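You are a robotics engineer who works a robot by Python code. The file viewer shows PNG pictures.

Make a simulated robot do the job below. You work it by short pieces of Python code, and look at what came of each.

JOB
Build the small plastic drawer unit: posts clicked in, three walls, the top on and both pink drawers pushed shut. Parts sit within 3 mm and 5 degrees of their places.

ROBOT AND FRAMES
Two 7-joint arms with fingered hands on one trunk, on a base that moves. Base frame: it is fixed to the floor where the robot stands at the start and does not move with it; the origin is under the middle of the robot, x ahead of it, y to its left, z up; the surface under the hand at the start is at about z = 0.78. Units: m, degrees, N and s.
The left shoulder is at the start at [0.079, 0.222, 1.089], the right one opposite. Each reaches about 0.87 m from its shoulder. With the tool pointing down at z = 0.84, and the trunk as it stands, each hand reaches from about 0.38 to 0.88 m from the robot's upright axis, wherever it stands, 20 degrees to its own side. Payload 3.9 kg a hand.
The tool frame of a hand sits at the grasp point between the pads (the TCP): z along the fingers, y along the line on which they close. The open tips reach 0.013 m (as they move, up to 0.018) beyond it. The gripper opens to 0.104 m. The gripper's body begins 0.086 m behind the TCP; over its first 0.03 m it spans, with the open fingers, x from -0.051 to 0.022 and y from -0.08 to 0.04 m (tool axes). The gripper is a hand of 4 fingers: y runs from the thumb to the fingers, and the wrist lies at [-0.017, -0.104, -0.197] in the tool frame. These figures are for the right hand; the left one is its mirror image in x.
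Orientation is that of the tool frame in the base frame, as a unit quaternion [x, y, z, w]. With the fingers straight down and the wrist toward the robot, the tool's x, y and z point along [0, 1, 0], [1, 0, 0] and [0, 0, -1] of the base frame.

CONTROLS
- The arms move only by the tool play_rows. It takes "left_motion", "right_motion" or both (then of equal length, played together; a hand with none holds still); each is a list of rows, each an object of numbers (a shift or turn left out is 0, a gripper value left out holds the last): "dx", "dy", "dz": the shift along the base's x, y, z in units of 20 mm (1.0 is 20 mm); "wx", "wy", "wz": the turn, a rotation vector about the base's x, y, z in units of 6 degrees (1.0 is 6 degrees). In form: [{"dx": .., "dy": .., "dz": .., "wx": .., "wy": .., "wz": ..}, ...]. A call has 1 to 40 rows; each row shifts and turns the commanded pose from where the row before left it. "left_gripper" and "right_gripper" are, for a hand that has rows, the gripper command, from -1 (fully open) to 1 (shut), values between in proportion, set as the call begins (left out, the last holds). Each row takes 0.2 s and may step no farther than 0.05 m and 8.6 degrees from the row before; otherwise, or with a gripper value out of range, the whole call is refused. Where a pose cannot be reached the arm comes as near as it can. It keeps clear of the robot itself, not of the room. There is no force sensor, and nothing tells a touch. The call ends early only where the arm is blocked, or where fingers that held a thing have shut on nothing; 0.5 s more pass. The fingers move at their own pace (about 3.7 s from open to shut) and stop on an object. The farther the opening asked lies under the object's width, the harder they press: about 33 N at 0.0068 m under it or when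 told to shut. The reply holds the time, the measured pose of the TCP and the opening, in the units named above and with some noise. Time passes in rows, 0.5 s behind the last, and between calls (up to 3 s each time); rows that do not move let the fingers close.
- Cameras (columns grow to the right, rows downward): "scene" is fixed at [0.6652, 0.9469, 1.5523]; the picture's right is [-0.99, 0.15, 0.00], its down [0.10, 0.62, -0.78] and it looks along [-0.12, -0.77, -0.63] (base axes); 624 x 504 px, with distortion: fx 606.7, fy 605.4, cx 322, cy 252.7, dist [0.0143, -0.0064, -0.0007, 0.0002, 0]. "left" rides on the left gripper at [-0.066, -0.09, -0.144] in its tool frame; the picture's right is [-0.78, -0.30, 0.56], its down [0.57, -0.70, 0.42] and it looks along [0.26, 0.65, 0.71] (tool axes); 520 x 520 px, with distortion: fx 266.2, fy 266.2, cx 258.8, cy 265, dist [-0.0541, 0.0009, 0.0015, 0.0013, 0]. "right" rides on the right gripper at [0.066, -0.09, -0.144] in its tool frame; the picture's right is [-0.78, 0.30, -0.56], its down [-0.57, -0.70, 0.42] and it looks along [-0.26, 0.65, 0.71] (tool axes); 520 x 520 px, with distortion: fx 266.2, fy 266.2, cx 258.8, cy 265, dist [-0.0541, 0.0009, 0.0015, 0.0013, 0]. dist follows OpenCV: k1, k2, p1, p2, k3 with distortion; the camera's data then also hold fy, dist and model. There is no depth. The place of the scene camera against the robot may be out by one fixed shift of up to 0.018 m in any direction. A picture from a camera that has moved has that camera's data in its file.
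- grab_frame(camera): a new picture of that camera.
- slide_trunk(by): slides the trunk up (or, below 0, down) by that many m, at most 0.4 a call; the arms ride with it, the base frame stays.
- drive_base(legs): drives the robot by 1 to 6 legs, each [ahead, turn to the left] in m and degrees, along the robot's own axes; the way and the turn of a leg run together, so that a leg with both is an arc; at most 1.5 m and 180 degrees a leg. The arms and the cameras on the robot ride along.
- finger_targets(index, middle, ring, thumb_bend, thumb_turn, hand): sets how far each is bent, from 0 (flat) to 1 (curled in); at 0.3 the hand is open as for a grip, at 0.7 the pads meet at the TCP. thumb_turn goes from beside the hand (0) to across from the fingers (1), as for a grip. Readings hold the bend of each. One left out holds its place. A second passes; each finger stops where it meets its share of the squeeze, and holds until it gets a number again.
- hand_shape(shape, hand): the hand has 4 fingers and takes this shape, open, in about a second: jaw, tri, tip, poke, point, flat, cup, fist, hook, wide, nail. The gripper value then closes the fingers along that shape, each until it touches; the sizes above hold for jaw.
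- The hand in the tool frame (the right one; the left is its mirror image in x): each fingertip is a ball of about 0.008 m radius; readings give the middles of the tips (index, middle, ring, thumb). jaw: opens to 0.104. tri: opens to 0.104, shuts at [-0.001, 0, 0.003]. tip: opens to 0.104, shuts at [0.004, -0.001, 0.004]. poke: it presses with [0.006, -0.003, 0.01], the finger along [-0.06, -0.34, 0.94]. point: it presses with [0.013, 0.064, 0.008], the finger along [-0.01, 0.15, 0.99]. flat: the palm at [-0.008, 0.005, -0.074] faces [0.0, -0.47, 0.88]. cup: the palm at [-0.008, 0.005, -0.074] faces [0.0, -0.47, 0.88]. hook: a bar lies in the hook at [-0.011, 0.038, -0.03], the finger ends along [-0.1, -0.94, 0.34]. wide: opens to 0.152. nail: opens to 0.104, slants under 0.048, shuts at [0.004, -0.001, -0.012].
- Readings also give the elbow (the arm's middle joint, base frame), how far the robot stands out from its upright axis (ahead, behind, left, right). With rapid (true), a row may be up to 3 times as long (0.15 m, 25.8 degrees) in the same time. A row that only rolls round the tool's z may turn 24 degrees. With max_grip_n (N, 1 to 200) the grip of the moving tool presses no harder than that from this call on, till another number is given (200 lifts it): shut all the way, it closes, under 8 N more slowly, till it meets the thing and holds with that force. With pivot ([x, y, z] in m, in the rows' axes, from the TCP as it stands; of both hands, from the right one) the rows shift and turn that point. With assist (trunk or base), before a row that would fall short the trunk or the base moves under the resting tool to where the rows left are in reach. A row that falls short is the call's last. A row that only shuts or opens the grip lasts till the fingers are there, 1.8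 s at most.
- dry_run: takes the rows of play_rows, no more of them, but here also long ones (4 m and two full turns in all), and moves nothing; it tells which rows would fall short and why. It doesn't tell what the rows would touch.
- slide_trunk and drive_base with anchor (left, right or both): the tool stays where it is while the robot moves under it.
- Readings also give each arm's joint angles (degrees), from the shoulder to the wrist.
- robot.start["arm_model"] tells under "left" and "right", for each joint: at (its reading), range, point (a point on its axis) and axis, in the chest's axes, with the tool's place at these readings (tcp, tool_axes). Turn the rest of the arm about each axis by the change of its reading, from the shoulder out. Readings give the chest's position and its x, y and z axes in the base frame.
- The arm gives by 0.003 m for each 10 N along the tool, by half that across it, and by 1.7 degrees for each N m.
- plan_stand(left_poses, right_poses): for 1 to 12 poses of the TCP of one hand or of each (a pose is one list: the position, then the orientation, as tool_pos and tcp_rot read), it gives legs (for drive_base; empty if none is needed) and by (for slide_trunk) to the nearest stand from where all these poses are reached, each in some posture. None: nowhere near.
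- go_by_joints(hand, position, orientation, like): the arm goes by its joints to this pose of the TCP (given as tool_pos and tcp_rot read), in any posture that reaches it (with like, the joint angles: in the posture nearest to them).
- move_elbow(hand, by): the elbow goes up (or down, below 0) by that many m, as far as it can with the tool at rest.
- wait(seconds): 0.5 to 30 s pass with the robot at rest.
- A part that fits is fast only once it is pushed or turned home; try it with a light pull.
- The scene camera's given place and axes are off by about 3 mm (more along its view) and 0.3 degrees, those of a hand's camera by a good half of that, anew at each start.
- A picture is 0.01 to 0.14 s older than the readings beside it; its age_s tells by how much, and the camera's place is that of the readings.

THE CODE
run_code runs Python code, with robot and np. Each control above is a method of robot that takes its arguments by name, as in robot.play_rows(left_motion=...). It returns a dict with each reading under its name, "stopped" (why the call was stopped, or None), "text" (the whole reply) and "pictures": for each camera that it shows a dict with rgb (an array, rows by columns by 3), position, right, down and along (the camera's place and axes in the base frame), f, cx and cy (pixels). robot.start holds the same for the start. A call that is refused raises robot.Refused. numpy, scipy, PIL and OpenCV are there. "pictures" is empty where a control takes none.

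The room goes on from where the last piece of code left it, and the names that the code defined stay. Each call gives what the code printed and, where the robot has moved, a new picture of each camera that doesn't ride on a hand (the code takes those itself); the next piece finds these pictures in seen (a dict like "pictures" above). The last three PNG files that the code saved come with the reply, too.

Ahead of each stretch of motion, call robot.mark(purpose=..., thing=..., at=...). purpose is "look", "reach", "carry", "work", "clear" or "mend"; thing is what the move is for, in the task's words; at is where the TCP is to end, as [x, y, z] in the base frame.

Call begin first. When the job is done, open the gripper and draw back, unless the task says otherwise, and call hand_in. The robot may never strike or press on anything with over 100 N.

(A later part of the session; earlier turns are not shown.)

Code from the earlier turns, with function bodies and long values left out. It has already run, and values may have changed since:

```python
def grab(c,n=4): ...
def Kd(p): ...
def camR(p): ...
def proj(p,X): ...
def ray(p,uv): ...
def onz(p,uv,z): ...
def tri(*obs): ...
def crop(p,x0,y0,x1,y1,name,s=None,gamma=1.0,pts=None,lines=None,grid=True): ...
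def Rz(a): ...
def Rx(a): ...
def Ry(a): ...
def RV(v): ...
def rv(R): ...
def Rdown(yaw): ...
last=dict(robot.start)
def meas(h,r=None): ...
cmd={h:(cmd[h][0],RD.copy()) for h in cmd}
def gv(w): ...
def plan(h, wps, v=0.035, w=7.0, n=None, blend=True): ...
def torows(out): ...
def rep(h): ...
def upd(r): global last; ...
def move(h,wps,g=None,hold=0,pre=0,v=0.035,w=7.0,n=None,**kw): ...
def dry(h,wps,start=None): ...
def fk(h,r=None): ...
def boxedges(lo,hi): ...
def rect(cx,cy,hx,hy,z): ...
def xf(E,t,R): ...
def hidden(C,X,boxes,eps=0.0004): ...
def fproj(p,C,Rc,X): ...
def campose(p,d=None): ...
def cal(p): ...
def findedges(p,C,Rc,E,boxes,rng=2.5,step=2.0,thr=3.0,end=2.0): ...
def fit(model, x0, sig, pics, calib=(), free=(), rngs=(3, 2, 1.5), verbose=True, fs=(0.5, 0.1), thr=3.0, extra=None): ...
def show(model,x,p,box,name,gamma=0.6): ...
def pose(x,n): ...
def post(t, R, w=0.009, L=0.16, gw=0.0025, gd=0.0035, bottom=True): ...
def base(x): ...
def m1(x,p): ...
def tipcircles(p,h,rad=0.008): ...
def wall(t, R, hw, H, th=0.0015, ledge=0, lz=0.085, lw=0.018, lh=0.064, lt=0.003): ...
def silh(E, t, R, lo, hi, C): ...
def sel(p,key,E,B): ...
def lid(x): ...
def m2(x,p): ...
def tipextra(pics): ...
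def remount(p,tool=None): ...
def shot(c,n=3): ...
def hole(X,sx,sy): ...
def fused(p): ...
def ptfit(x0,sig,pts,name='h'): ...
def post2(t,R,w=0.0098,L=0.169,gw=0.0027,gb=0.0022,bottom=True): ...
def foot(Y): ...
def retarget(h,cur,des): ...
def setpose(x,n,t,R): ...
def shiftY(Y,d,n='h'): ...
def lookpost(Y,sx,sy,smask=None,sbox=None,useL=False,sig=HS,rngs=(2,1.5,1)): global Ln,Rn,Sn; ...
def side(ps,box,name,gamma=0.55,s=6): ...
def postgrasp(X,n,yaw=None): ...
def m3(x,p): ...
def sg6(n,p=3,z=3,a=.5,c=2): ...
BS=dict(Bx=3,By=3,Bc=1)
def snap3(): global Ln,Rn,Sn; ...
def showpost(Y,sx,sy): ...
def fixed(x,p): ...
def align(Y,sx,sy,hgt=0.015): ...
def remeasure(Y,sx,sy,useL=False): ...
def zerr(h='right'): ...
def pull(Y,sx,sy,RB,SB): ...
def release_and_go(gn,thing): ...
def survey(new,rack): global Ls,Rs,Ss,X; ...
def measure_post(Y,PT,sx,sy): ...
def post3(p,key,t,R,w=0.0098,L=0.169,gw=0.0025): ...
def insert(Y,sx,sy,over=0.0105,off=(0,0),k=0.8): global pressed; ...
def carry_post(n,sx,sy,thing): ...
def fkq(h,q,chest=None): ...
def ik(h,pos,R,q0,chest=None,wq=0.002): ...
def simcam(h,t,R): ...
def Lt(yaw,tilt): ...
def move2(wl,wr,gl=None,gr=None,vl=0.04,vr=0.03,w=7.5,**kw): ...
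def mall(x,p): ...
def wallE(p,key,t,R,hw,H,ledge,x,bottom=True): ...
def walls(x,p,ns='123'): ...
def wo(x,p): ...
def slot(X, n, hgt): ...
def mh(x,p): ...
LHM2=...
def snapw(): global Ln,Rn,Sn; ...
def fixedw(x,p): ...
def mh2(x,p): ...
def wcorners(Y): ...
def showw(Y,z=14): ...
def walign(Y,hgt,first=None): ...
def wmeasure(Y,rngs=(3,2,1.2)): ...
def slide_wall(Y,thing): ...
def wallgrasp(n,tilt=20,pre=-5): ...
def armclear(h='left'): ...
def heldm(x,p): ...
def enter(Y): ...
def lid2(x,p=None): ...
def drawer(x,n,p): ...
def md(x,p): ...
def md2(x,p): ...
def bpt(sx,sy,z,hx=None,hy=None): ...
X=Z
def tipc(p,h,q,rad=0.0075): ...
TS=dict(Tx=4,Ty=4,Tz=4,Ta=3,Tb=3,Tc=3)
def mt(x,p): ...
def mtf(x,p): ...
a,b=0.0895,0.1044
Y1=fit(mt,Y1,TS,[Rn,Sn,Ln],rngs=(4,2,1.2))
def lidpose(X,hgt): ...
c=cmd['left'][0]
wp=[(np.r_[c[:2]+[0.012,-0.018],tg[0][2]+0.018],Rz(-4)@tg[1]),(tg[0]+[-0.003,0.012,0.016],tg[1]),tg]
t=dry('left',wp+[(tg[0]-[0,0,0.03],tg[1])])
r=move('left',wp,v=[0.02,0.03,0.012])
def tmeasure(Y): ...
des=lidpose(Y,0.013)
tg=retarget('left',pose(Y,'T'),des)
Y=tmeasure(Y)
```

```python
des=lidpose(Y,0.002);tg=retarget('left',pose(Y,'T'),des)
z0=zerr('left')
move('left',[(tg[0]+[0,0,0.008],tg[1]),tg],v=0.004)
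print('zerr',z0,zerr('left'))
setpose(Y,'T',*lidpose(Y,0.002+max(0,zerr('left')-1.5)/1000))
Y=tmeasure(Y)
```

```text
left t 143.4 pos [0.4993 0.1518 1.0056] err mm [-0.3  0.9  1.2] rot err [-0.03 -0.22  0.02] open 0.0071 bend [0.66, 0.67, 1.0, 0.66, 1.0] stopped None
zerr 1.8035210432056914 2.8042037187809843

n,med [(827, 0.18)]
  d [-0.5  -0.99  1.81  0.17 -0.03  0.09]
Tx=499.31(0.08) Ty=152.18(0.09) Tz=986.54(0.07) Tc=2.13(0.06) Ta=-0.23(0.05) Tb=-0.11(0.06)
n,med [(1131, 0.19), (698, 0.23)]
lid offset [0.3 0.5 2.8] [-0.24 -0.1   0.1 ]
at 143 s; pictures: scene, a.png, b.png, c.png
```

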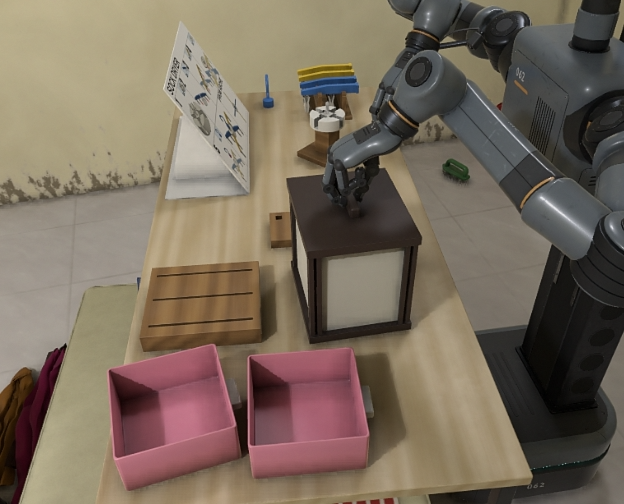

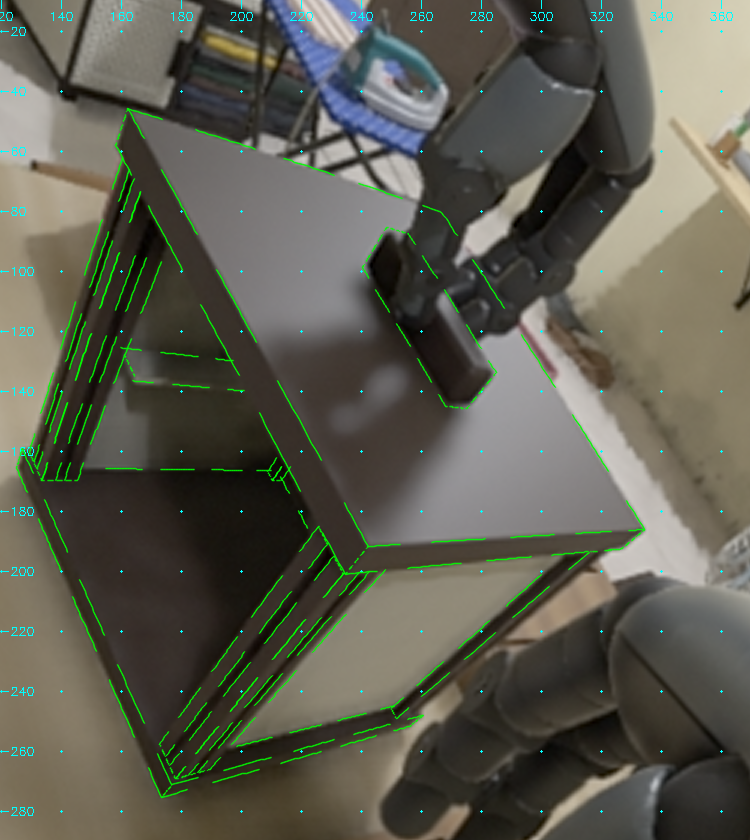

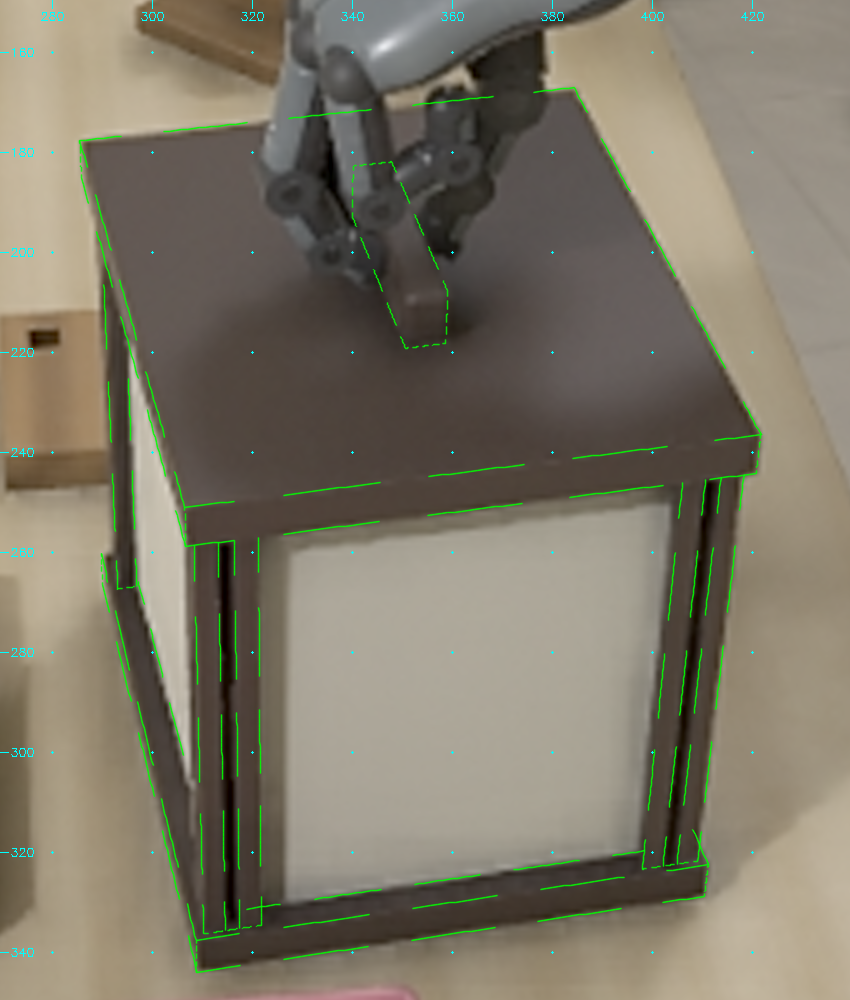

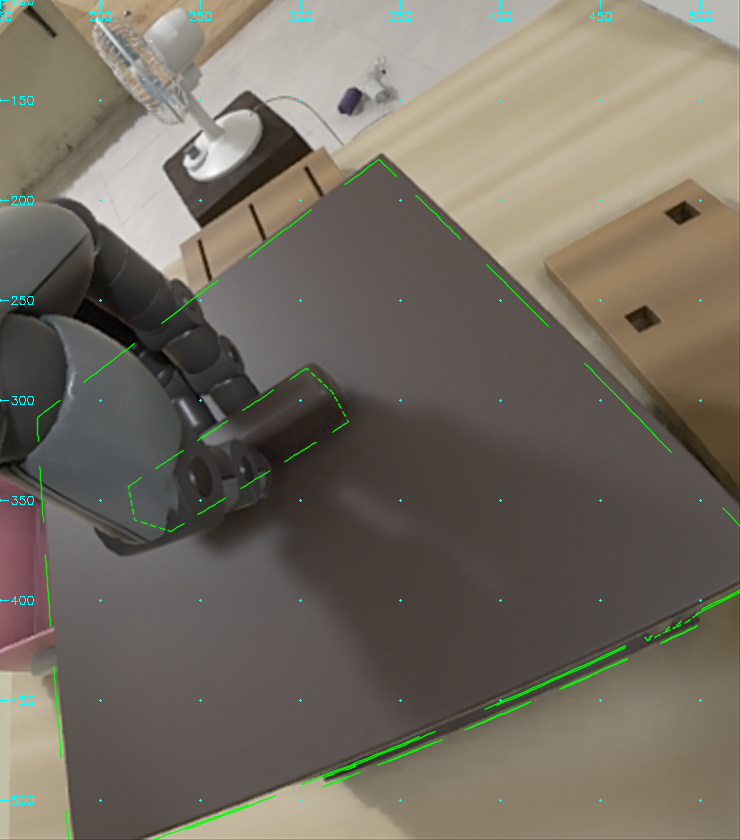

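```python
Pseat=cmd['left'][0]-[0,0,0.002]+[0,0.0004,0]
robot.mark(purpose='work',thing='top',at=[float(v) for v in Pseat])
move('left',[(Pseat-[0,0,0.010],None)],v=0.004)
print('zerr',zerr('left'))
setpose(Y,'T',*lidpose(Y,0.001))
Y=tmeasure(Y)
```

```text
left t 144.7 pos [0.5003 0.1513 1.0023] err mm [ 0.7 -0.   9.9] rot err [-0.19 -0.87  0.1 ] open 0.007 bend [0.67, 0.67, 1.0, 0.66, 1.0] stopped None
zerr 11.249776548465817

n,med [(824, 0.17)]
  d [ 0.67  1.14  2.09  0.19 -0.01  0.1 ]
Tx=498.93(0.08) Ty=152.16(0.09) Tz=984.43(0.07) Tc=2.07(0.06) Ta=-0.04(0.05) Tb=0.10(0.06)
n,med [(1136, 0.18), (704, 0.22)]
lid offset [-0.1  0.5  0.7] [-0.04  0.1   0.04]
at 145 s; pictures: scene, a.png, b.png, c.png
```

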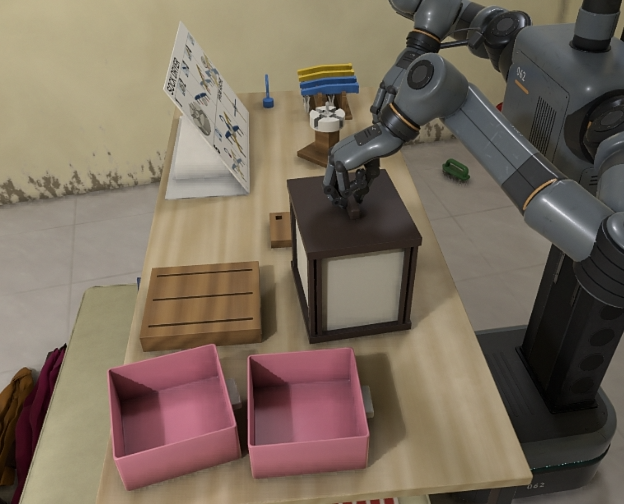

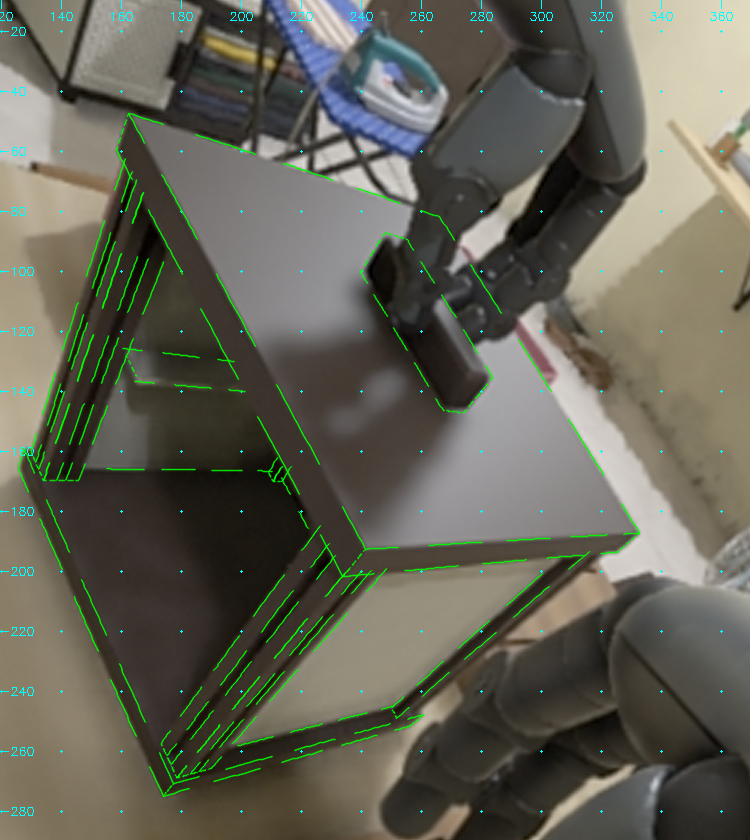

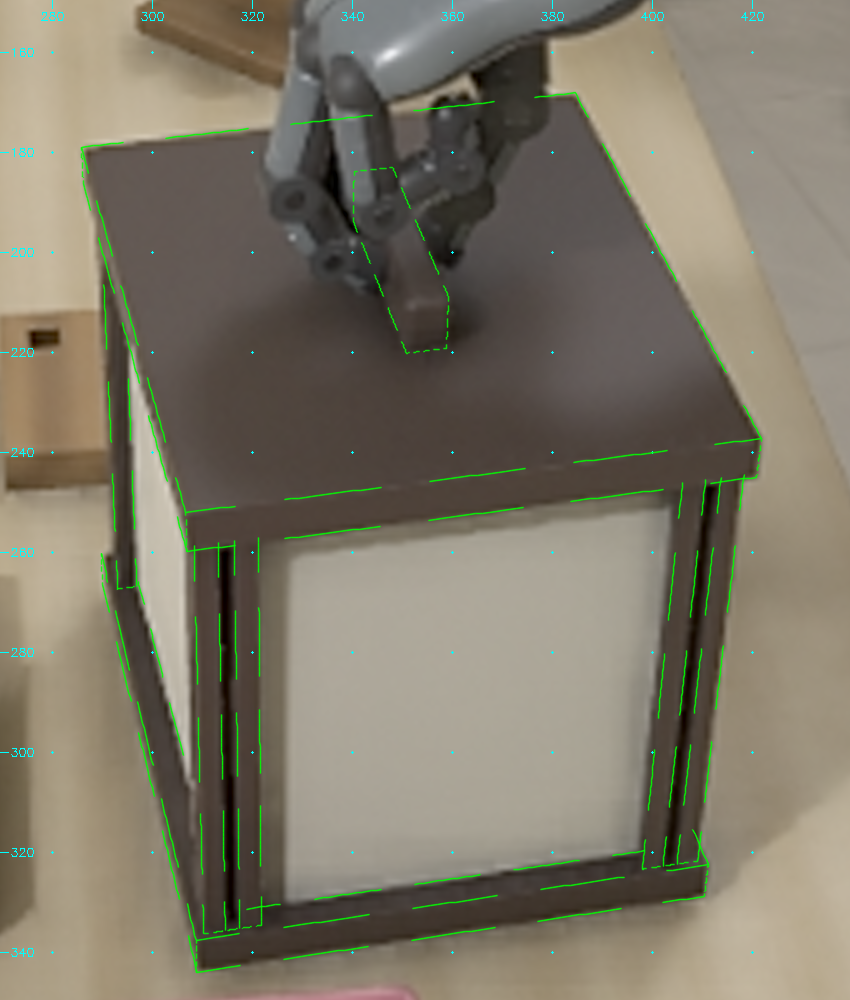

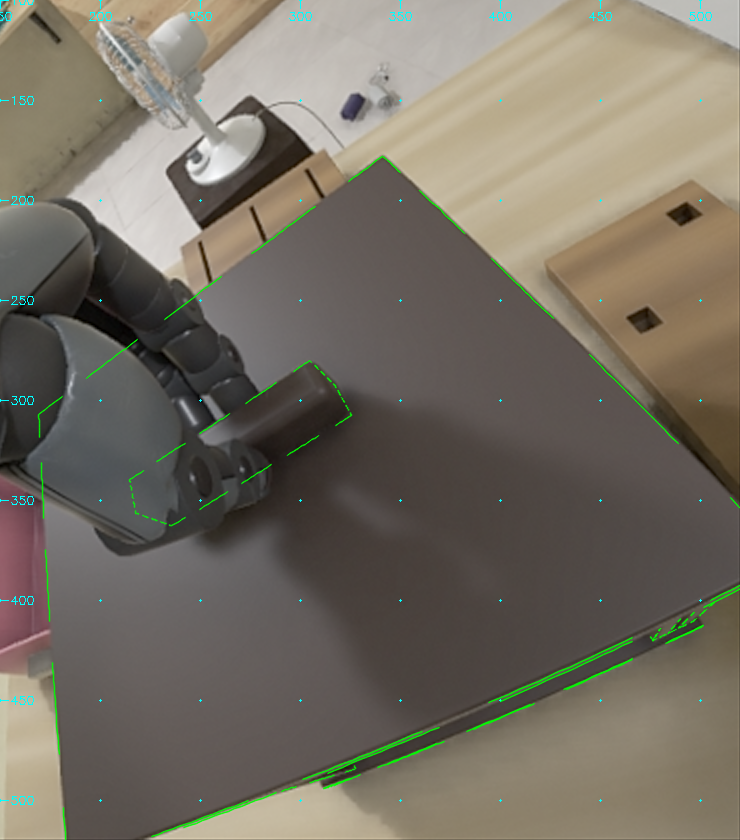

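```python
Rprev,Sprev=Rn,Sn
Pseat=np.array([0.4997,0.1513,1.0023])
move('left',[(Pseat+[0,0,0.006],None)],v=0.005)
print('zerr',zerr('left'))
snapw()
Z=dict(Y);Z['Tz']+=4;Z['Bz']+=4
show(mt,Y,Rn,(120,10,370,290),'a',0.7);show(mt,Y,Sn,(270,150,440,350),'b',0.7)
```

```text
left t 146.5 pos [0.499  0.1509 1.0094] err mm [-0.7 -0.4  1.1] rot err [-0.11 -0.14 -0.06] open 0.0069 bend [0.67, 0.67, 1.0, 0.66, 1.0] stopped None
zerr 1.168492458601067
at 147 s; pictures: scene, a.png, b.png
```

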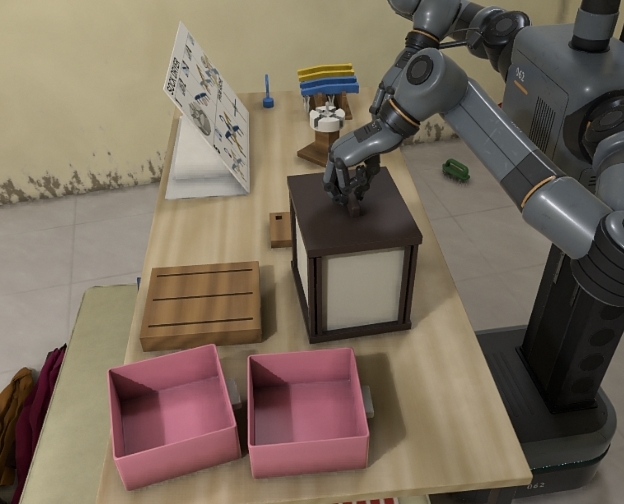

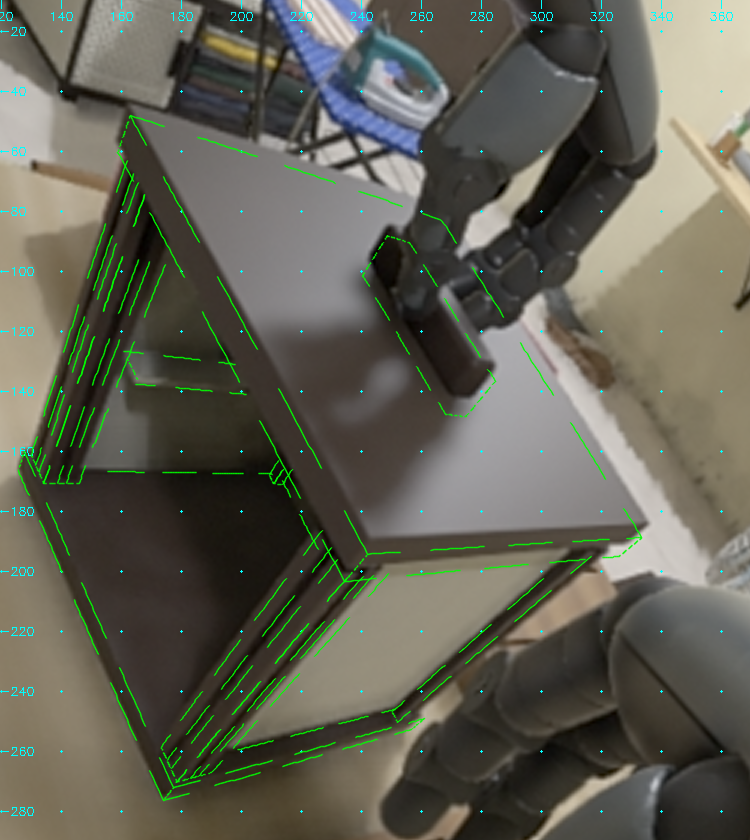

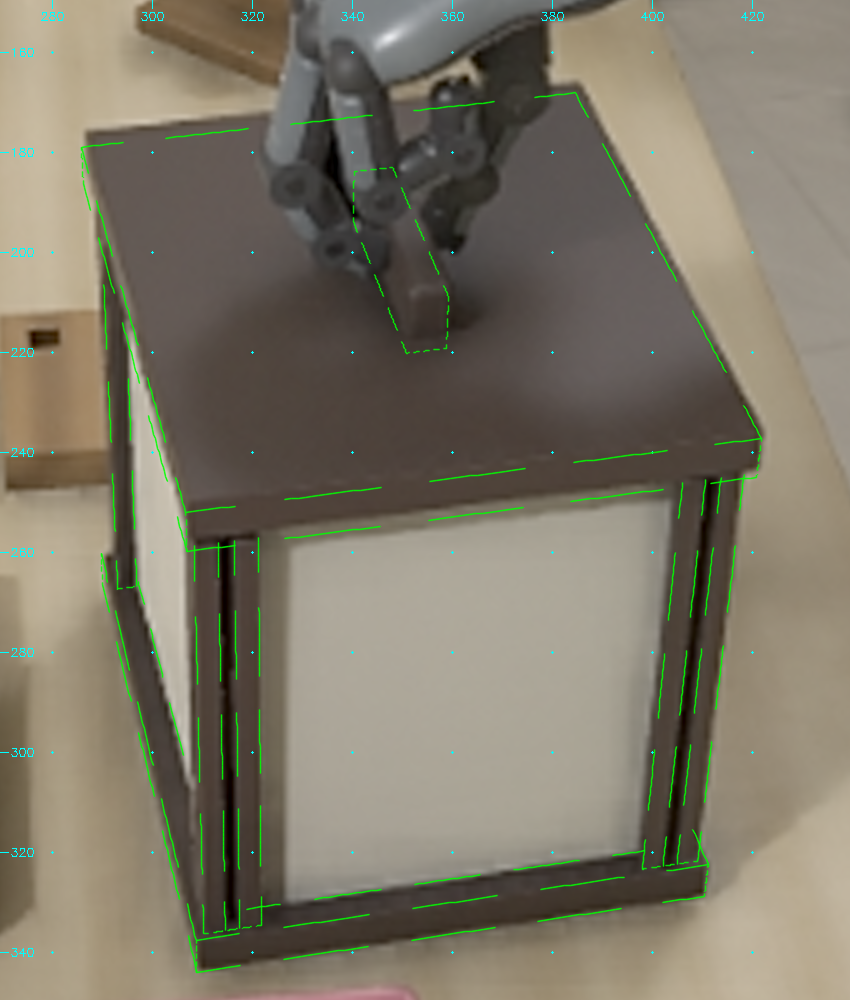

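```python
Y['Tz']+=5;Y=tmeasure(Y)
robot.mark(purpose='work',thing='top',at=[float(v) for v in Pseat])
move('left',[(Pseat+[0,0,0.016],None),(Pseat+[0,0,0.0155],None),(Pseat+[0,0,-0.001],None)],v=[0.006,0.006,0.005])
print('zerr',zerr('left'))
setpose(Y,'T',*lidpose(Y,0.0015))
Y=tmeasure(Y)
```

```text
Traceback (most recent call last):
  File "code78", line 1, in <module>
    Y['Tz']+=5;Y=tmeasure(Y)
                 ~~~~~~~~^^^
  File "code72", line 19, in tmeasure
    m=Ln['mask'];dl=Ln['d'].copy();dr=Rn['d'].copy();snapw();Ln['mask']=m;Ln['d']=dl
                    ~~^^^^^
KeyError: 'd'
at 147 s; pictures: none, as the robot has not moved
```

```python
def tmeasure(Y):
    snapw()
    fit(mtf,Y,{},[Rn],free=[Rn],rngs=(3,2,1.2),fs=(2,0.15))
    Y=fit(mt,Y,TS,[Rn,Sn],rngs=(5,3,2,1.2))
    t,R=pose(Y,'T');t0,R0_=lidpose(Y,0);print('lid offset',np.round(R0_.T@(t-t0)*1000,1),np.round(rv(R0_.T@R),2))
    show(mt,Y,Rn,(120,10,370,290),'a',0.7);show(mt,Y,Sn,(270,150,440,350),'b',0.7)
    return Y
if Y['Tz']<986: Y['Tz']+=5
Y=tmeasure(Y);Rpull=Rn
robot.mark(purpose='work',thing='top',at=[float(v) for v in Pseat])
move('left',[(Pseat+[0,0,0.016],None),(Pseat+[0,0,0.0155],None),(Pseat+[0,0,-0.001],None)],v=[0.006,0.006,0.005])
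print('zerr',zerr('left'))
setpose(Y,'T',*lidpose(Y,0.0015))
Y=tmeasure(Y)
```

```text
n,med [(837, 0.18)]
  d [1.8  1.56 1.   0.22 0.03 0.04]
Tx=498.40(0.08) Ty=152.53(0.09) Tz=989.69(0.07) Tc=1.97(0.06) Ta=-0.59(0.05) Tb=-0.38(0.06)
n,med [(1133, 0.2), (716, 0.23)]
lid offset [-0.6  0.9  6. ] [-0.61 -0.36 -0.07]
left t 148.4 pos [0.4995 0.1528 1.0049] err mm [-0.2  1.5  3.6] rot err [-0.03 -0.22  0.02] open 0.0073 bend [0.67, 0.67, 1.0, 0.65, 1.0] stopped None
zerr 2.7232097514158227

n,med [(819, 0.17)]
  d [ 1.94  1.37  0.99  0.19 -0.01  0.07]
Tx=498.48(0.08) Ty=152.37(0.09) Tz=984.39(0.07) Tc=1.91(0.06) Ta=-0.05(0.05) Tb=0.14(0.06)
n,med [(1116, 0.18), (704, 0.22)]
lid offset [-0.5  0.8  0.7] [-0.04  0.14 -0.13]
at 148 s; pictures: scene, a.png, b.png
```

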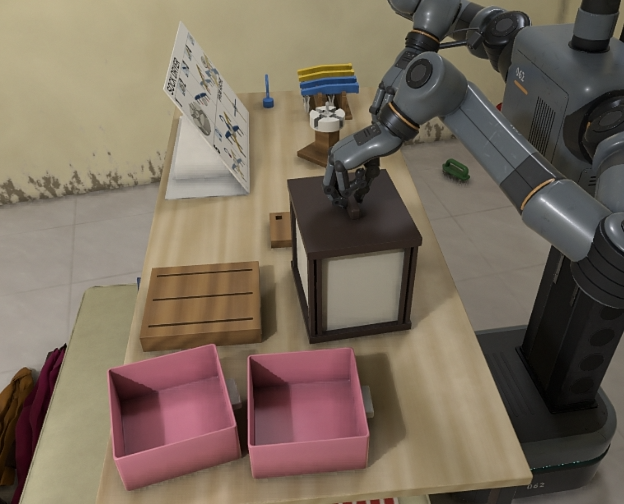

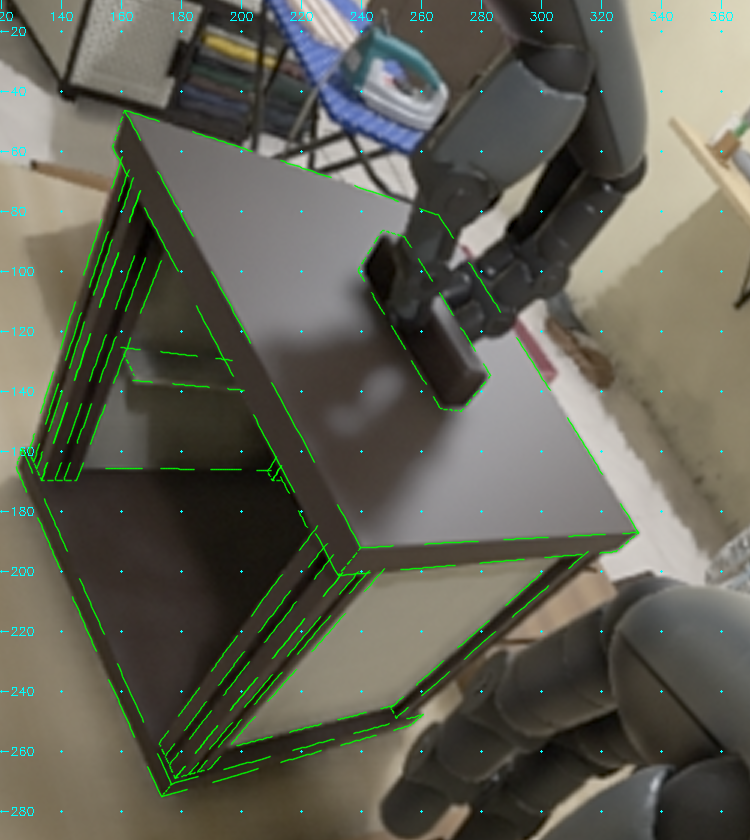

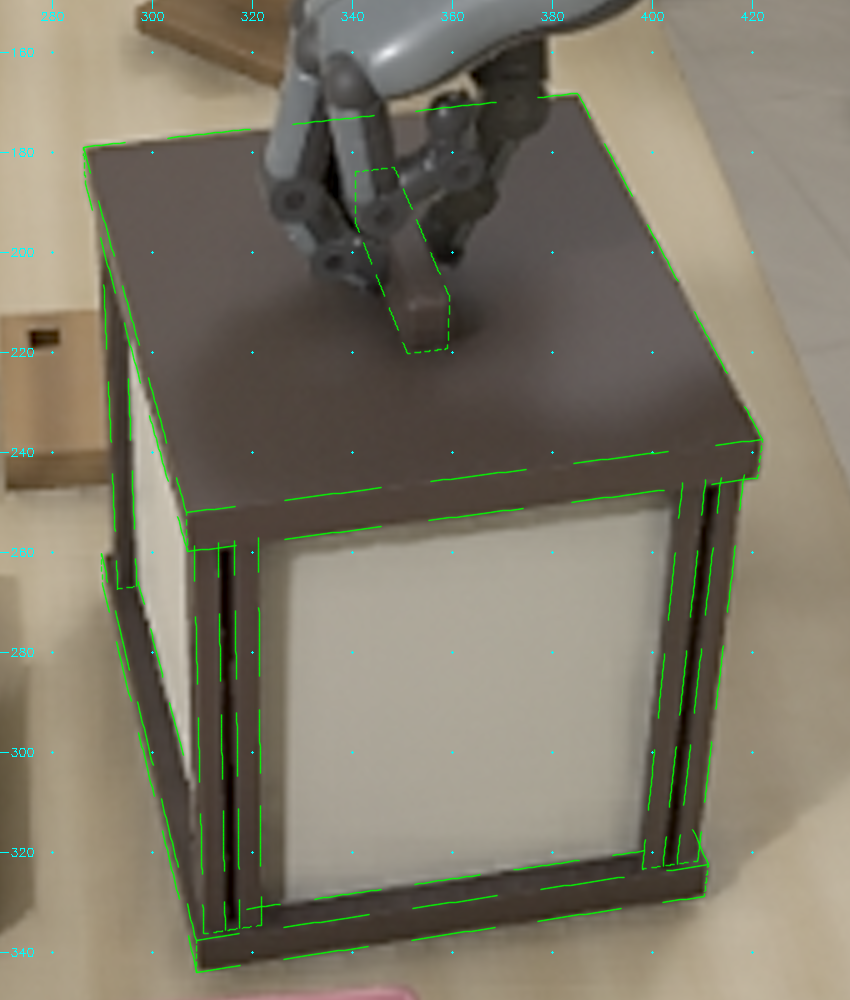

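```python
Rlight,Slight=Rn,Sn
move('left',[(Pseat+[0,0,-0.016],None)],v=0.004,hold=1)
print('zerr',zerr('left'))
Y=tmeasure(Y)
```

```text
left t 149.9 pos [0.4994 0.152  1.0022] err mm [-0.3  0.7 15.9] rot err [-0.26 -1.28  0.03] open 0.0077 bend [0.66, 0.67, 1.0, 0.65, 1.0] stopped None
zerr 15.613934147286512

n,med [(820, 0.19)]
  d [-0.7   0.06  1.38  0.15 -0.05  0.06]
Tx=498.47(0.08) Ty=152.21(0.09) Tz=984.37(0.07) Tc=1.90(0.06) Ta=-0.02(0.05) Tb=0.04(0.05)
n,med [(1131, 0.19), (710, 0.23)]
lid offset [-0.5  0.6  0.7] [-0.01  0.04 -0.14]
at 150 s; pictures: scene, a.png, b.png
```

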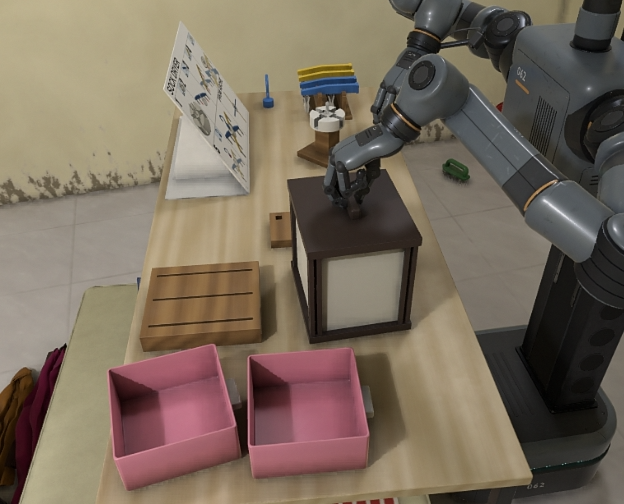

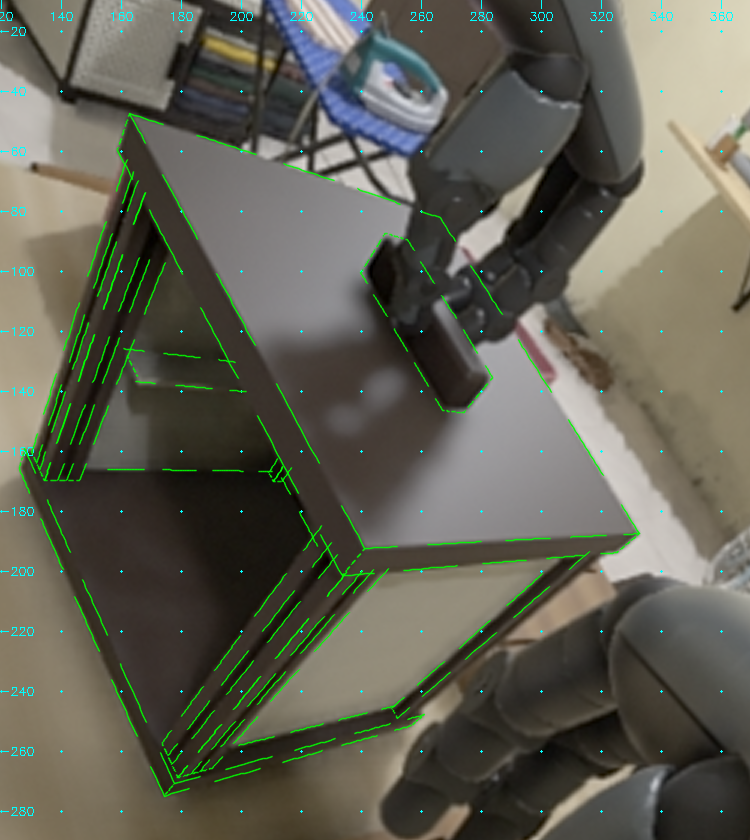

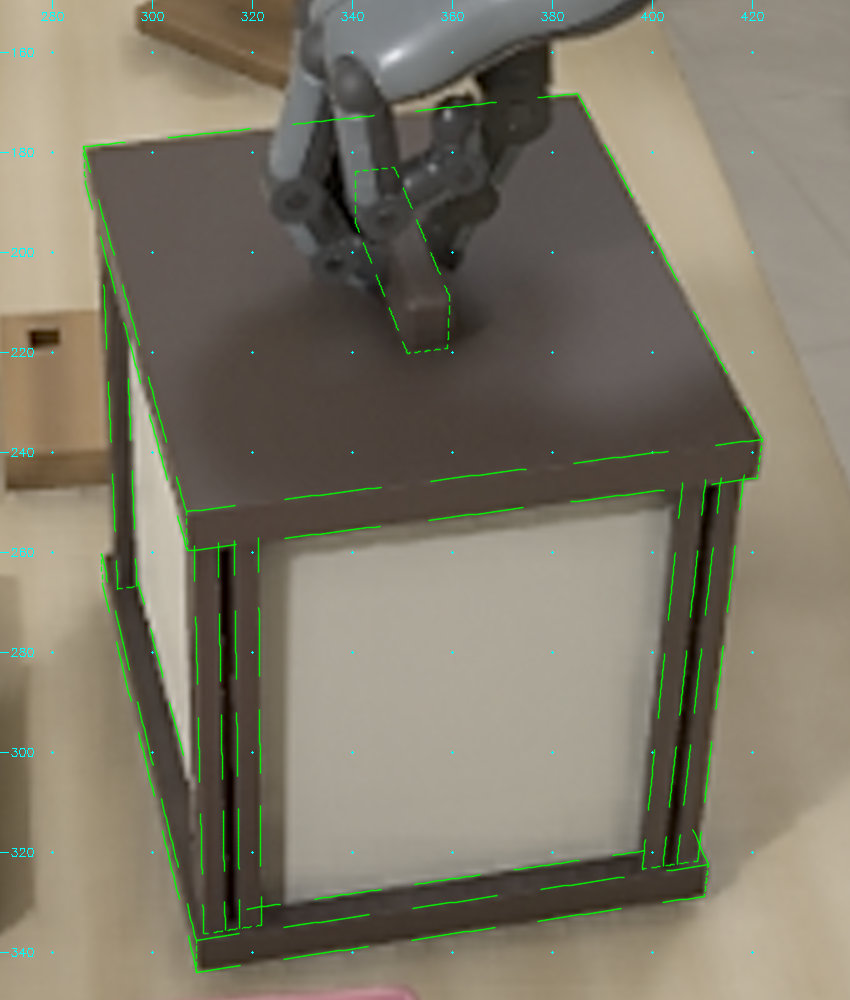

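```python
Yseat=dict(Y)
move('left',[(Pseat+[0,0,0.004],None)],v=0.007)
print('zerr',zerr('left'))
Y['Tz']+=2
Y=tmeasure(Y)
print(BS)
Z=fit(mtf,Y,{'Bx':3,'By':3,'Bz':3,'Bc':2},[Rn,Sn],rngs=(3,2,1.2))
```

```text
left t 151.1 pos [0.4998 0.1521 1.0076] err mm [0.1 0.8 1.3] rot err [-0.03 -0.22  0.02] open 0.0073 bend [0.66, 0.67, 1.0, 0.65, 1.0] stopped None
zerr 0.3852897841636338

n,med [(829, 0.17)]
  d [ 0.13 -0.2   1.06  0.21 -0.12  0.11]
Tx=498.43(0.08) Ty=152.30(0.09) Tz=987.85(0.07) Tc=1.94(0.06) Ta=-0.31(0.05) Tb=-0.04(0.06)
n,med [(1140, 0.19), (711, 0.23)]
lid offset [-0.6  0.7  4.2] [-0.31 -0.03 -0.1 ]
{'Bx': 3, 'By': 3, 'Bc': 1}
Bx=499.06(0.05) By=151.64(0.07) Bz=799.04(0.11) Bc=2.02(0.02)
n,med [(835, 0.18), (491, 0.24)]
at 151 s; pictures: scene, a.png, b.png
```

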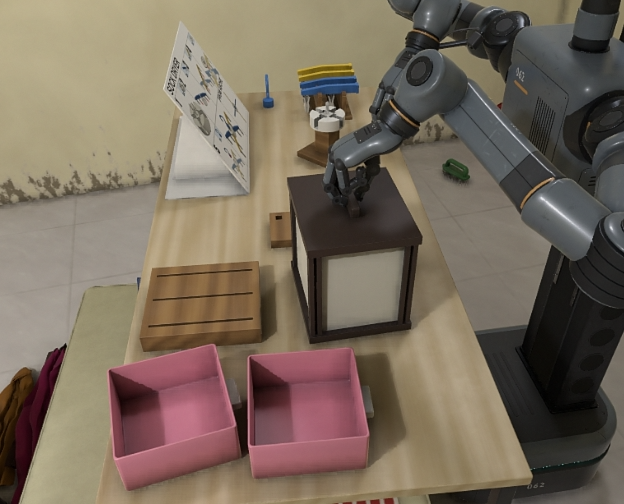

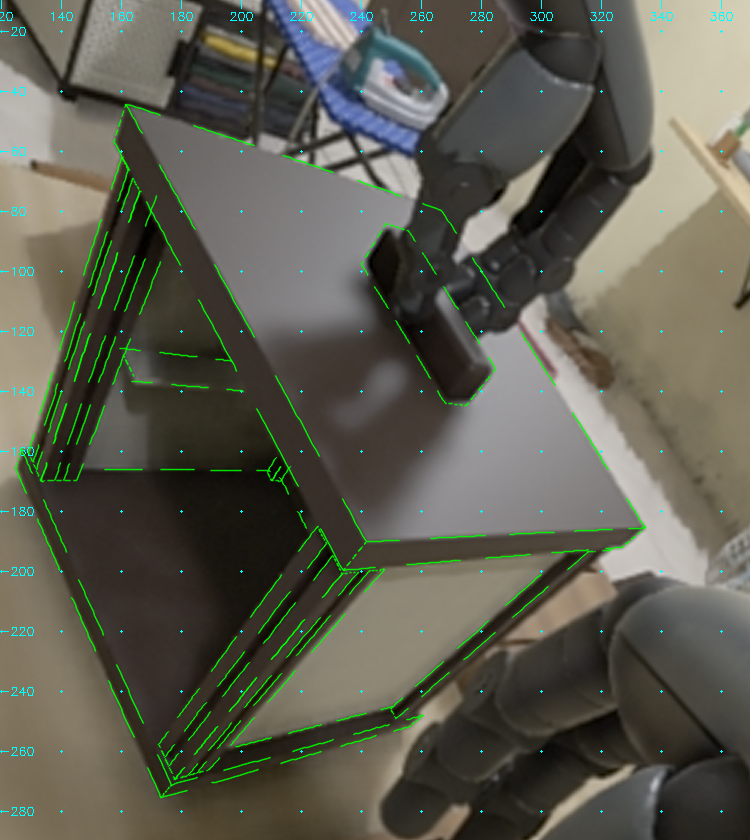

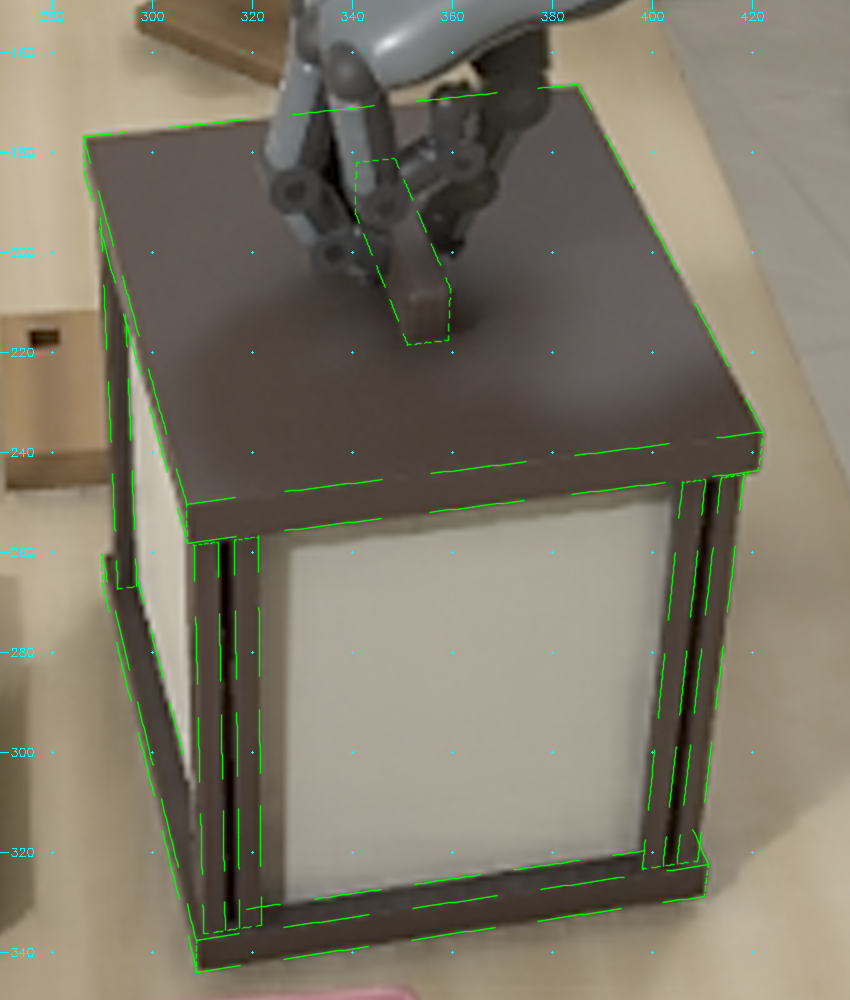

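```python
def Rgr(yaw,pitch): return Rz(yaw)@Ry(-pitch)@Rdown(0)
print(np.round(Rgr(0,12),3))
q0=last['left_joint angles']
P={'A':([0.535,0.423,0.85],Rgr(-3,11)),'C':([0.726,0.38,0.85],Rgr(9.4,11)),'s1':([0.24,0.143,0.87],Rgr(2,11)),'e1':([0.39,0.148,0.87],Rgr(2,11)),'s2':([0.24,0.143,0.957],Rgr(2,11)),'e2':([0.36,0.148,0.957],Rgr(2,11)),'up2':([0.30,0.148,0.99],Rgr(2,25)),'p1':([0.37,0.148,0.85],Rgr(2,50)),'p2':([0.33,0.148,0.93],Rgr(2,50))}
for d,dz in [(0,0),(0.04,0),(0.08,0),(0.15,0),(0.2,0),(0.25,0),(0.15,0.1)]:
    print('d',d,dz)
    for k,(p,R) in P.items():
        ch=np.array(last['chest position'])+[-d,0,dz]
        q,e=ik('left',np.array(p),R,q0,ch)
        J=fkq('left',q,ch)[2]
        print('  ',k,np.round(q),round(e,1),'elbow',np.round(J[3],2),'wrist-rel',np.round(J[6]-ch,2))
```

```text
[[ 0.     0.978  0.208]
 [ 1.     0.     0.   ]
 [ 0.     0.208 -0.978]]
d 0 0
   A [-14.  66.   9. 121.  51. -52.  23.] 0.0 elbow [0.05 0.49 0.97] wrist-rel [ 0.44  0.45 -0.1 ]
   C [ 45.  67. -49.  87.  42. -48.  52.] 0.0 elbow [0.24 0.46 1.03] wrist-rel [ 0.62  0.38 -0.1 ]
   s1 [170. -13. -90. 144. 120. -70. 172.] 133.1 elbow [ 0.12 -0.02  1.3 ] wrist-rel [ 0.13 -0.   -0.16]
   e1 [-25. -23. -42. 144. -46. -84.  -0.] 16.6 elbow [-0.01  0.09  0.84] wrist-rel [ 0.3   0.15 -0.08]
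   s2 [ 170.   31. -104.  144.  136.  -72.  117.] 146.6 elbow [0.13 0.16 1.41] wrist-rel [ 0.23 -0.02  0.02]
   e2 [  49.   59.  -31.  144.   68. -115.   78.] 99.4 elbow [0.27 0.43 1.02] wrist-rel [0.39 0.14 0.05]
   up2 [ 170.   35. -113.  144.  121.  -76.  120.] 146.5 elbow [0.13 0.19 1.41] wrist-rel [ 0.27 -0.01  0.05]
   p1 [ 20.  73. -92. 143. -69. -91. 111.] 0.0 elbow [0.14 0.49 0.99] wrist-rel [ 0.21  0.16 -0.19]
   p2 [ -44.   40.  -44.  144. -105.  -53.  100.] 41.5 elbow [-0.12  0.37  0.92] wrist-rel [ 0.17  0.13 -0.16]
d 0.04 0
   A [ 26. 104. -52. 116.  47. -20.  58.] 0.0 elbow [0.07 0.5  1.15] wrist-rel [ 0.48  0.45 -0.1 ]
   C [ 52.  60. -52.  75.  45. -46.  46.] 0.0 elbow [0.24 0.43 1.03] wrist-rel [ 0.66  0.38 -0.1 ]
   s1 [ 170.   -2. -111.  144.  116.  -52.  146.] 129.6 elbow [0.09 0.02 1.34] wrist-rel [ 0.23 -0.   -0.12]
   e1 [-11.  -9. -32. 144. -30. -90.  10.] 0.2 elbow [0.   0.16 0.8 ] wrist-rel [ 0.33  0.16 -0.08]
   s2 [ 101.   54.  -70.  144.  102. -115.  117.] 142.4 elbow [0.29 0.34 1.21] wrist-rel [0.31 0.02 0.05]
   e2 [   8.  -23.  -30.  144.  -45. -112.   -2.] 15.5 elbow [0.09 0.09 0.83] wrist-rel [0.31 0.15 0.01]
   up2 [  84.   64.  -55.  144.   82. -115.   97.] 136.4 elbow [0.27 0.41 1.16] wrist-rel [0.36 0.08 0.09]
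   p1 [ 22.  73. -87. 140. -62. -87. 111.] 0.0 elbow [0.11 0.49 0.99] wrist-rel [ 0.25  0.16 -0.19]
   p2 [ -50.   19.  -36.  144. -101.  -29.   89.] 29.6 elbow [-0.19  0.27  0.89] wrist-rel [ 0.21  0.14 -0.14]
d 0.08 0
   A [ 27.  94. -45. 108.  56. -29.  44.] 0.0 elbow [0.06 0.51 1.11] wrist-rel [ 0.52  0.45 -0.1 ]
   C [ 60.  52. -56.  59.  49. -44.  39.] 0.0 elbow [0.23 0.39 1.03] wrist-rel [ 0.7   0.38 -0.1 ]
   s1 [-60. -23. -70. 144. -72. -64.   6.] 44.6 elbow [-0.2   0.05  0.93] wrist-rel [ 0.24  0.1  -0.09]
   e1 [ 11.  42. -35. 144.   3. -93.  56.] 0.1 elbow [0.07 0.4  0.87] wrist-rel [ 0.37  0.16 -0.08]
   s2 [  69.   63.  -46.  144.   85. -115.   93.] 122.7 elbow [0.22 0.42 1.1 ] wrist-rel [0.37 0.09 0.06]
   e2 [  12.  -11.  -24.  144.  -29. -112.    8.] 0.2 elbow [0.08 0.15 0.82] wrist-rel [0.34 0.16 0.01]
   up2 [  49.   55.  -31.  144.   52. -115.   72.] 111.7 elbow [0.2  0.42 1.01] wrist-rel [0.39 0.13 0.07]
   p1 [ 25.  72. -83. 136. -56. -83. 112.] 0.0 elbow [0.09 0.48 0.99] wrist-rel [ 0.29  0.16 -0.19]
   p2 [-54.  -5. -40. 144. -76. -12.  48.] 12.5 elbow [-0.22  0.15  0.89] wrist-rel [ 0.25  0.15 -0.13]
d 0.15 0
   A [ 36.  77. -43.  92.  61. -38.  29.] 0.0 elbow [0.05 0.49 1.05] wrist-rel [ 0.59  0.45 -0.1 ]
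   C [ 79.  34. -92.  21.  89. -27.  24.] 18.1 elbow [0.22 0.28 1.06] wrist-rel [ 0.75  0.37 -0.1 ]
   s1 [-26. -23. -43. 144. -46. -84.  -0.] 14.8 elbow [-0.16  0.09  0.84] wrist-rel [ 0.3   0.14 -0.08]
   e1 [ 41.  68. -55. 135.  22. -77.  80.] 0.0 elbow [0.08 0.46 1.02] wrist-rel [ 0.44  0.16 -0.08]
   s2 [  41.   52.  -30.  144.   50. -115.   71.] 78.0 elbow [0.12 0.42 0.97] wrist-rel [0.39 0.14 0.03]
   e2 [ 44.  72. -42. 144.  37. -87.  78.] 0.0 elbow [0.08 0.47 1.05] wrist-rel [0.41 0.16 0.01]
   up2 [  6. -23. -30. 144. -42. -95.  -1.] 9.9 elbow [-0.03  0.09  0.83] wrist-rel [0.33 0.15 0.02]
   p1 [ 31.  68. -77. 128. -47. -76. 112.] 0.0 elbow [0.04 0.47 0.99] wrist-rel [ 0.36  0.16 -0.19]
   p2 [ 19.  71. -61. 144. -43. -77.  98.] 0.0 elbow [0.   0.48 0.98] wrist-rel [ 0.32  0.16 -0.11]
d 0.2 0
   A [ 45.  67. -44.  78.  63. -41.  20.] 0.0 elbow [0.04 0.46 1.03] wrist-rel [ 0.64  0.45 -0.1 ]
   C [  79.   32. -109.   21.   89.  -17.   40.] 56.5 elbow [0.17 0.28 1.06] wrist-rel [ 0.76  0.36 -0.11]
   s1 [ -4.   7. -32. 144. -21. -95.  25.] 0.1 elbow [-0.13  0.24  0.8 ] wrist-rel [ 0.34  0.16 -0.08]
   e1 [ 45.  64. -56. 125.  25. -74.  76.] 0.0 elbow [0.05 0.45 1.01] wrist-rel [ 0.49  0.16 -0.08]
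   s2 [  13.   -9.  -26.  144.  -27. -113.   11.] 0.2 elbow [-0.04  0.16  0.82] wrist-rel [0.34 0.16 0.01]
   e2 [ 51.  70. -48. 134.  39. -82.  75.] 0.0 elbow [0.05 0.46 1.06] wrist-rel [0.46 0.16 0.01]
   up2 [  19.   21.  -26.  144.   -9. -100.   36.] 0.1 elbow [-0.    0.31  0.84] wrist-rel [0.37 0.16 0.01]
   p1 [ 34.  65. -74. 120. -43. -70. 112.] 0.0 elbow [0.01 0.46 0.98] wrist-rel [ 0.41  0.16 -0.19]
   p2 [ 32.  72. -66. 137. -36. -75. 102.] 0.0 elbow [-0.01  0.48  1.01] wrist-rel [ 0.37  0.16 -0.11]
d 0.25 0
   A [ 55.  56. -46.  59.  67. -42.   9.] 0.0 elbow [0.05 0.41 1.03] wrist-rel [ 0.69  0.45 -0.1 ]
   C [  81.   29. -136.   21.   89.   -8.   66.] 97.5 elbow [0.12 0.27 1.05] wrist-rel [ 0.76  0.35 -0.12]
   s1 [ 34.  70. -54. 144.  18. -82.  83.] 0.0 elbow [-0.04  0.47  1.01] wrist-rel [ 0.39  0.16 -0.08]
   e1 [ 50.  59. -57. 114.  28. -70.  72.] 0.0 elbow [0.02 0.43 1.01] wrist-rel [ 0.54  0.16 -0.08]
   s2 [  28.   43.  -29.  144.   20. -105.   58.] 0.1 elbow [-0.02  0.4   0.91] wrist-rel [0.39 0.16 0.01]
   e2 [ 55.  65. -51. 124.  39. -79.  71.] 0.0 elbow [0.02 0.44 1.05] wrist-rel [0.51 0.16 0.01]
   up2 [ 46.  73. -48. 141.  22. -80.  81.] 0.0 elbow [-0.02  0.47  1.06] wrist-rel [0.42 0.16 0.01]
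   p1 [ 38.  61. -72. 112. -40. -65. 112.] 0.0 elbow [-0.02  0.44  0.98] wrist-rel [ 0.46  0.16 -0.19]
   p2 [ 35.  68. -64. 129. -32. -70. 102.] 0.0 elbow [-0.04  0.47  1.  ] wrist-rel [ 0.42  0.16 -0.11]
d 0.15 0.1
   A [ 34.  70. -50.  84.  51. -28.  33.] 0.0 elbow [0.06 0.47 1.11] wrist-rel [ 0.59  0.45 -0.2 ]
   C [  72.   30. -113.   21.   89.  -13.   44.] 35.2 elbow [0.21 0.28 1.12] wrist-rel [ 0.73  0.37 -0.2 ]
   s1 [-13.  44. -46. 144. -22. -76.  61.] 0.1 elbow [-0.12  0.41  0.97] wrist-rel [ 0.29  0.16 -0.18]
   e1 [ 32.  62. -63. 126.   7. -69.  84.] 0.0 elbow [0.06 0.45 1.07] wrist-rel [ 0.44  0.16 -0.18]
   s2 [-30. -23. -44. 144. -45. -79.  -1.] 12.2 elbow [-0.18  0.08  0.95] wrist-rel [ 0.3   0.14 -0.09]
   e2 [ 37.  70. -57. 140.  18. -78.  83.] 0.0 elbow [0.06 0.47 1.12] wrist-rel [ 0.41  0.16 -0.09]
   up2 [-27. -23. -37. 144. -37. -65.  -3.] 0.7 elbow [-0.16  0.09  0.94] wrist-rel [ 0.32  0.16 -0.09]
   p1 [ 34.  60. -90. 111. -54. -78. 125.] 0.0 elbow [0.06 0.45 1.06] wrist-rel [ 0.36  0.16 -0.29]
   p2 [ 28.  69. -82. 130. -53. -80. 114.] 0.0 elbow [0.03 0.47 1.08] wrist-rel [ 0.32  0.16 -0.21]
at 151 s; pictures: none, as the robot has not moved
```

```python
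from scipy.spatial.transform import Rotation as Rot_
def pq(p,R): return [float(v) for v in p]+[float(v) for v in Rot_.from_matrix(R).as_quat()]
for ks in (['A','s1','e1','p1'],['C','s2','e2'],['A','C','s1','s2','e1','e2','p1','p2'],['C'],['s2','e2','up2','p2']):
    try:
        r=robot.plan_stand(left_poses=[pq(*P[k]) for k in ks]);print(ks,r['text'][:400])
    except Exception as e: print(ks,e)
```

```text
['A', 's1', 'e1', 'p1'] legs: []
by: 0.2
['C', 's2', 'e2'] legs: [[0.0, -15.0]]
by: -0.2
['A', 'C', 's1', 's2', 'e1', 'e2', 'p1', 'p2'] legs: [[0.0, -15.0]]
by: -0.4
['C'] legs: [[0.0, -90.0], [-0.075, 0.0], [0.0, 90.0]]
by: 0.0
['s2', 'e2', 'up2', 'p2'] legs: []
by: -0.3
at 151 s; pictures: scene
```

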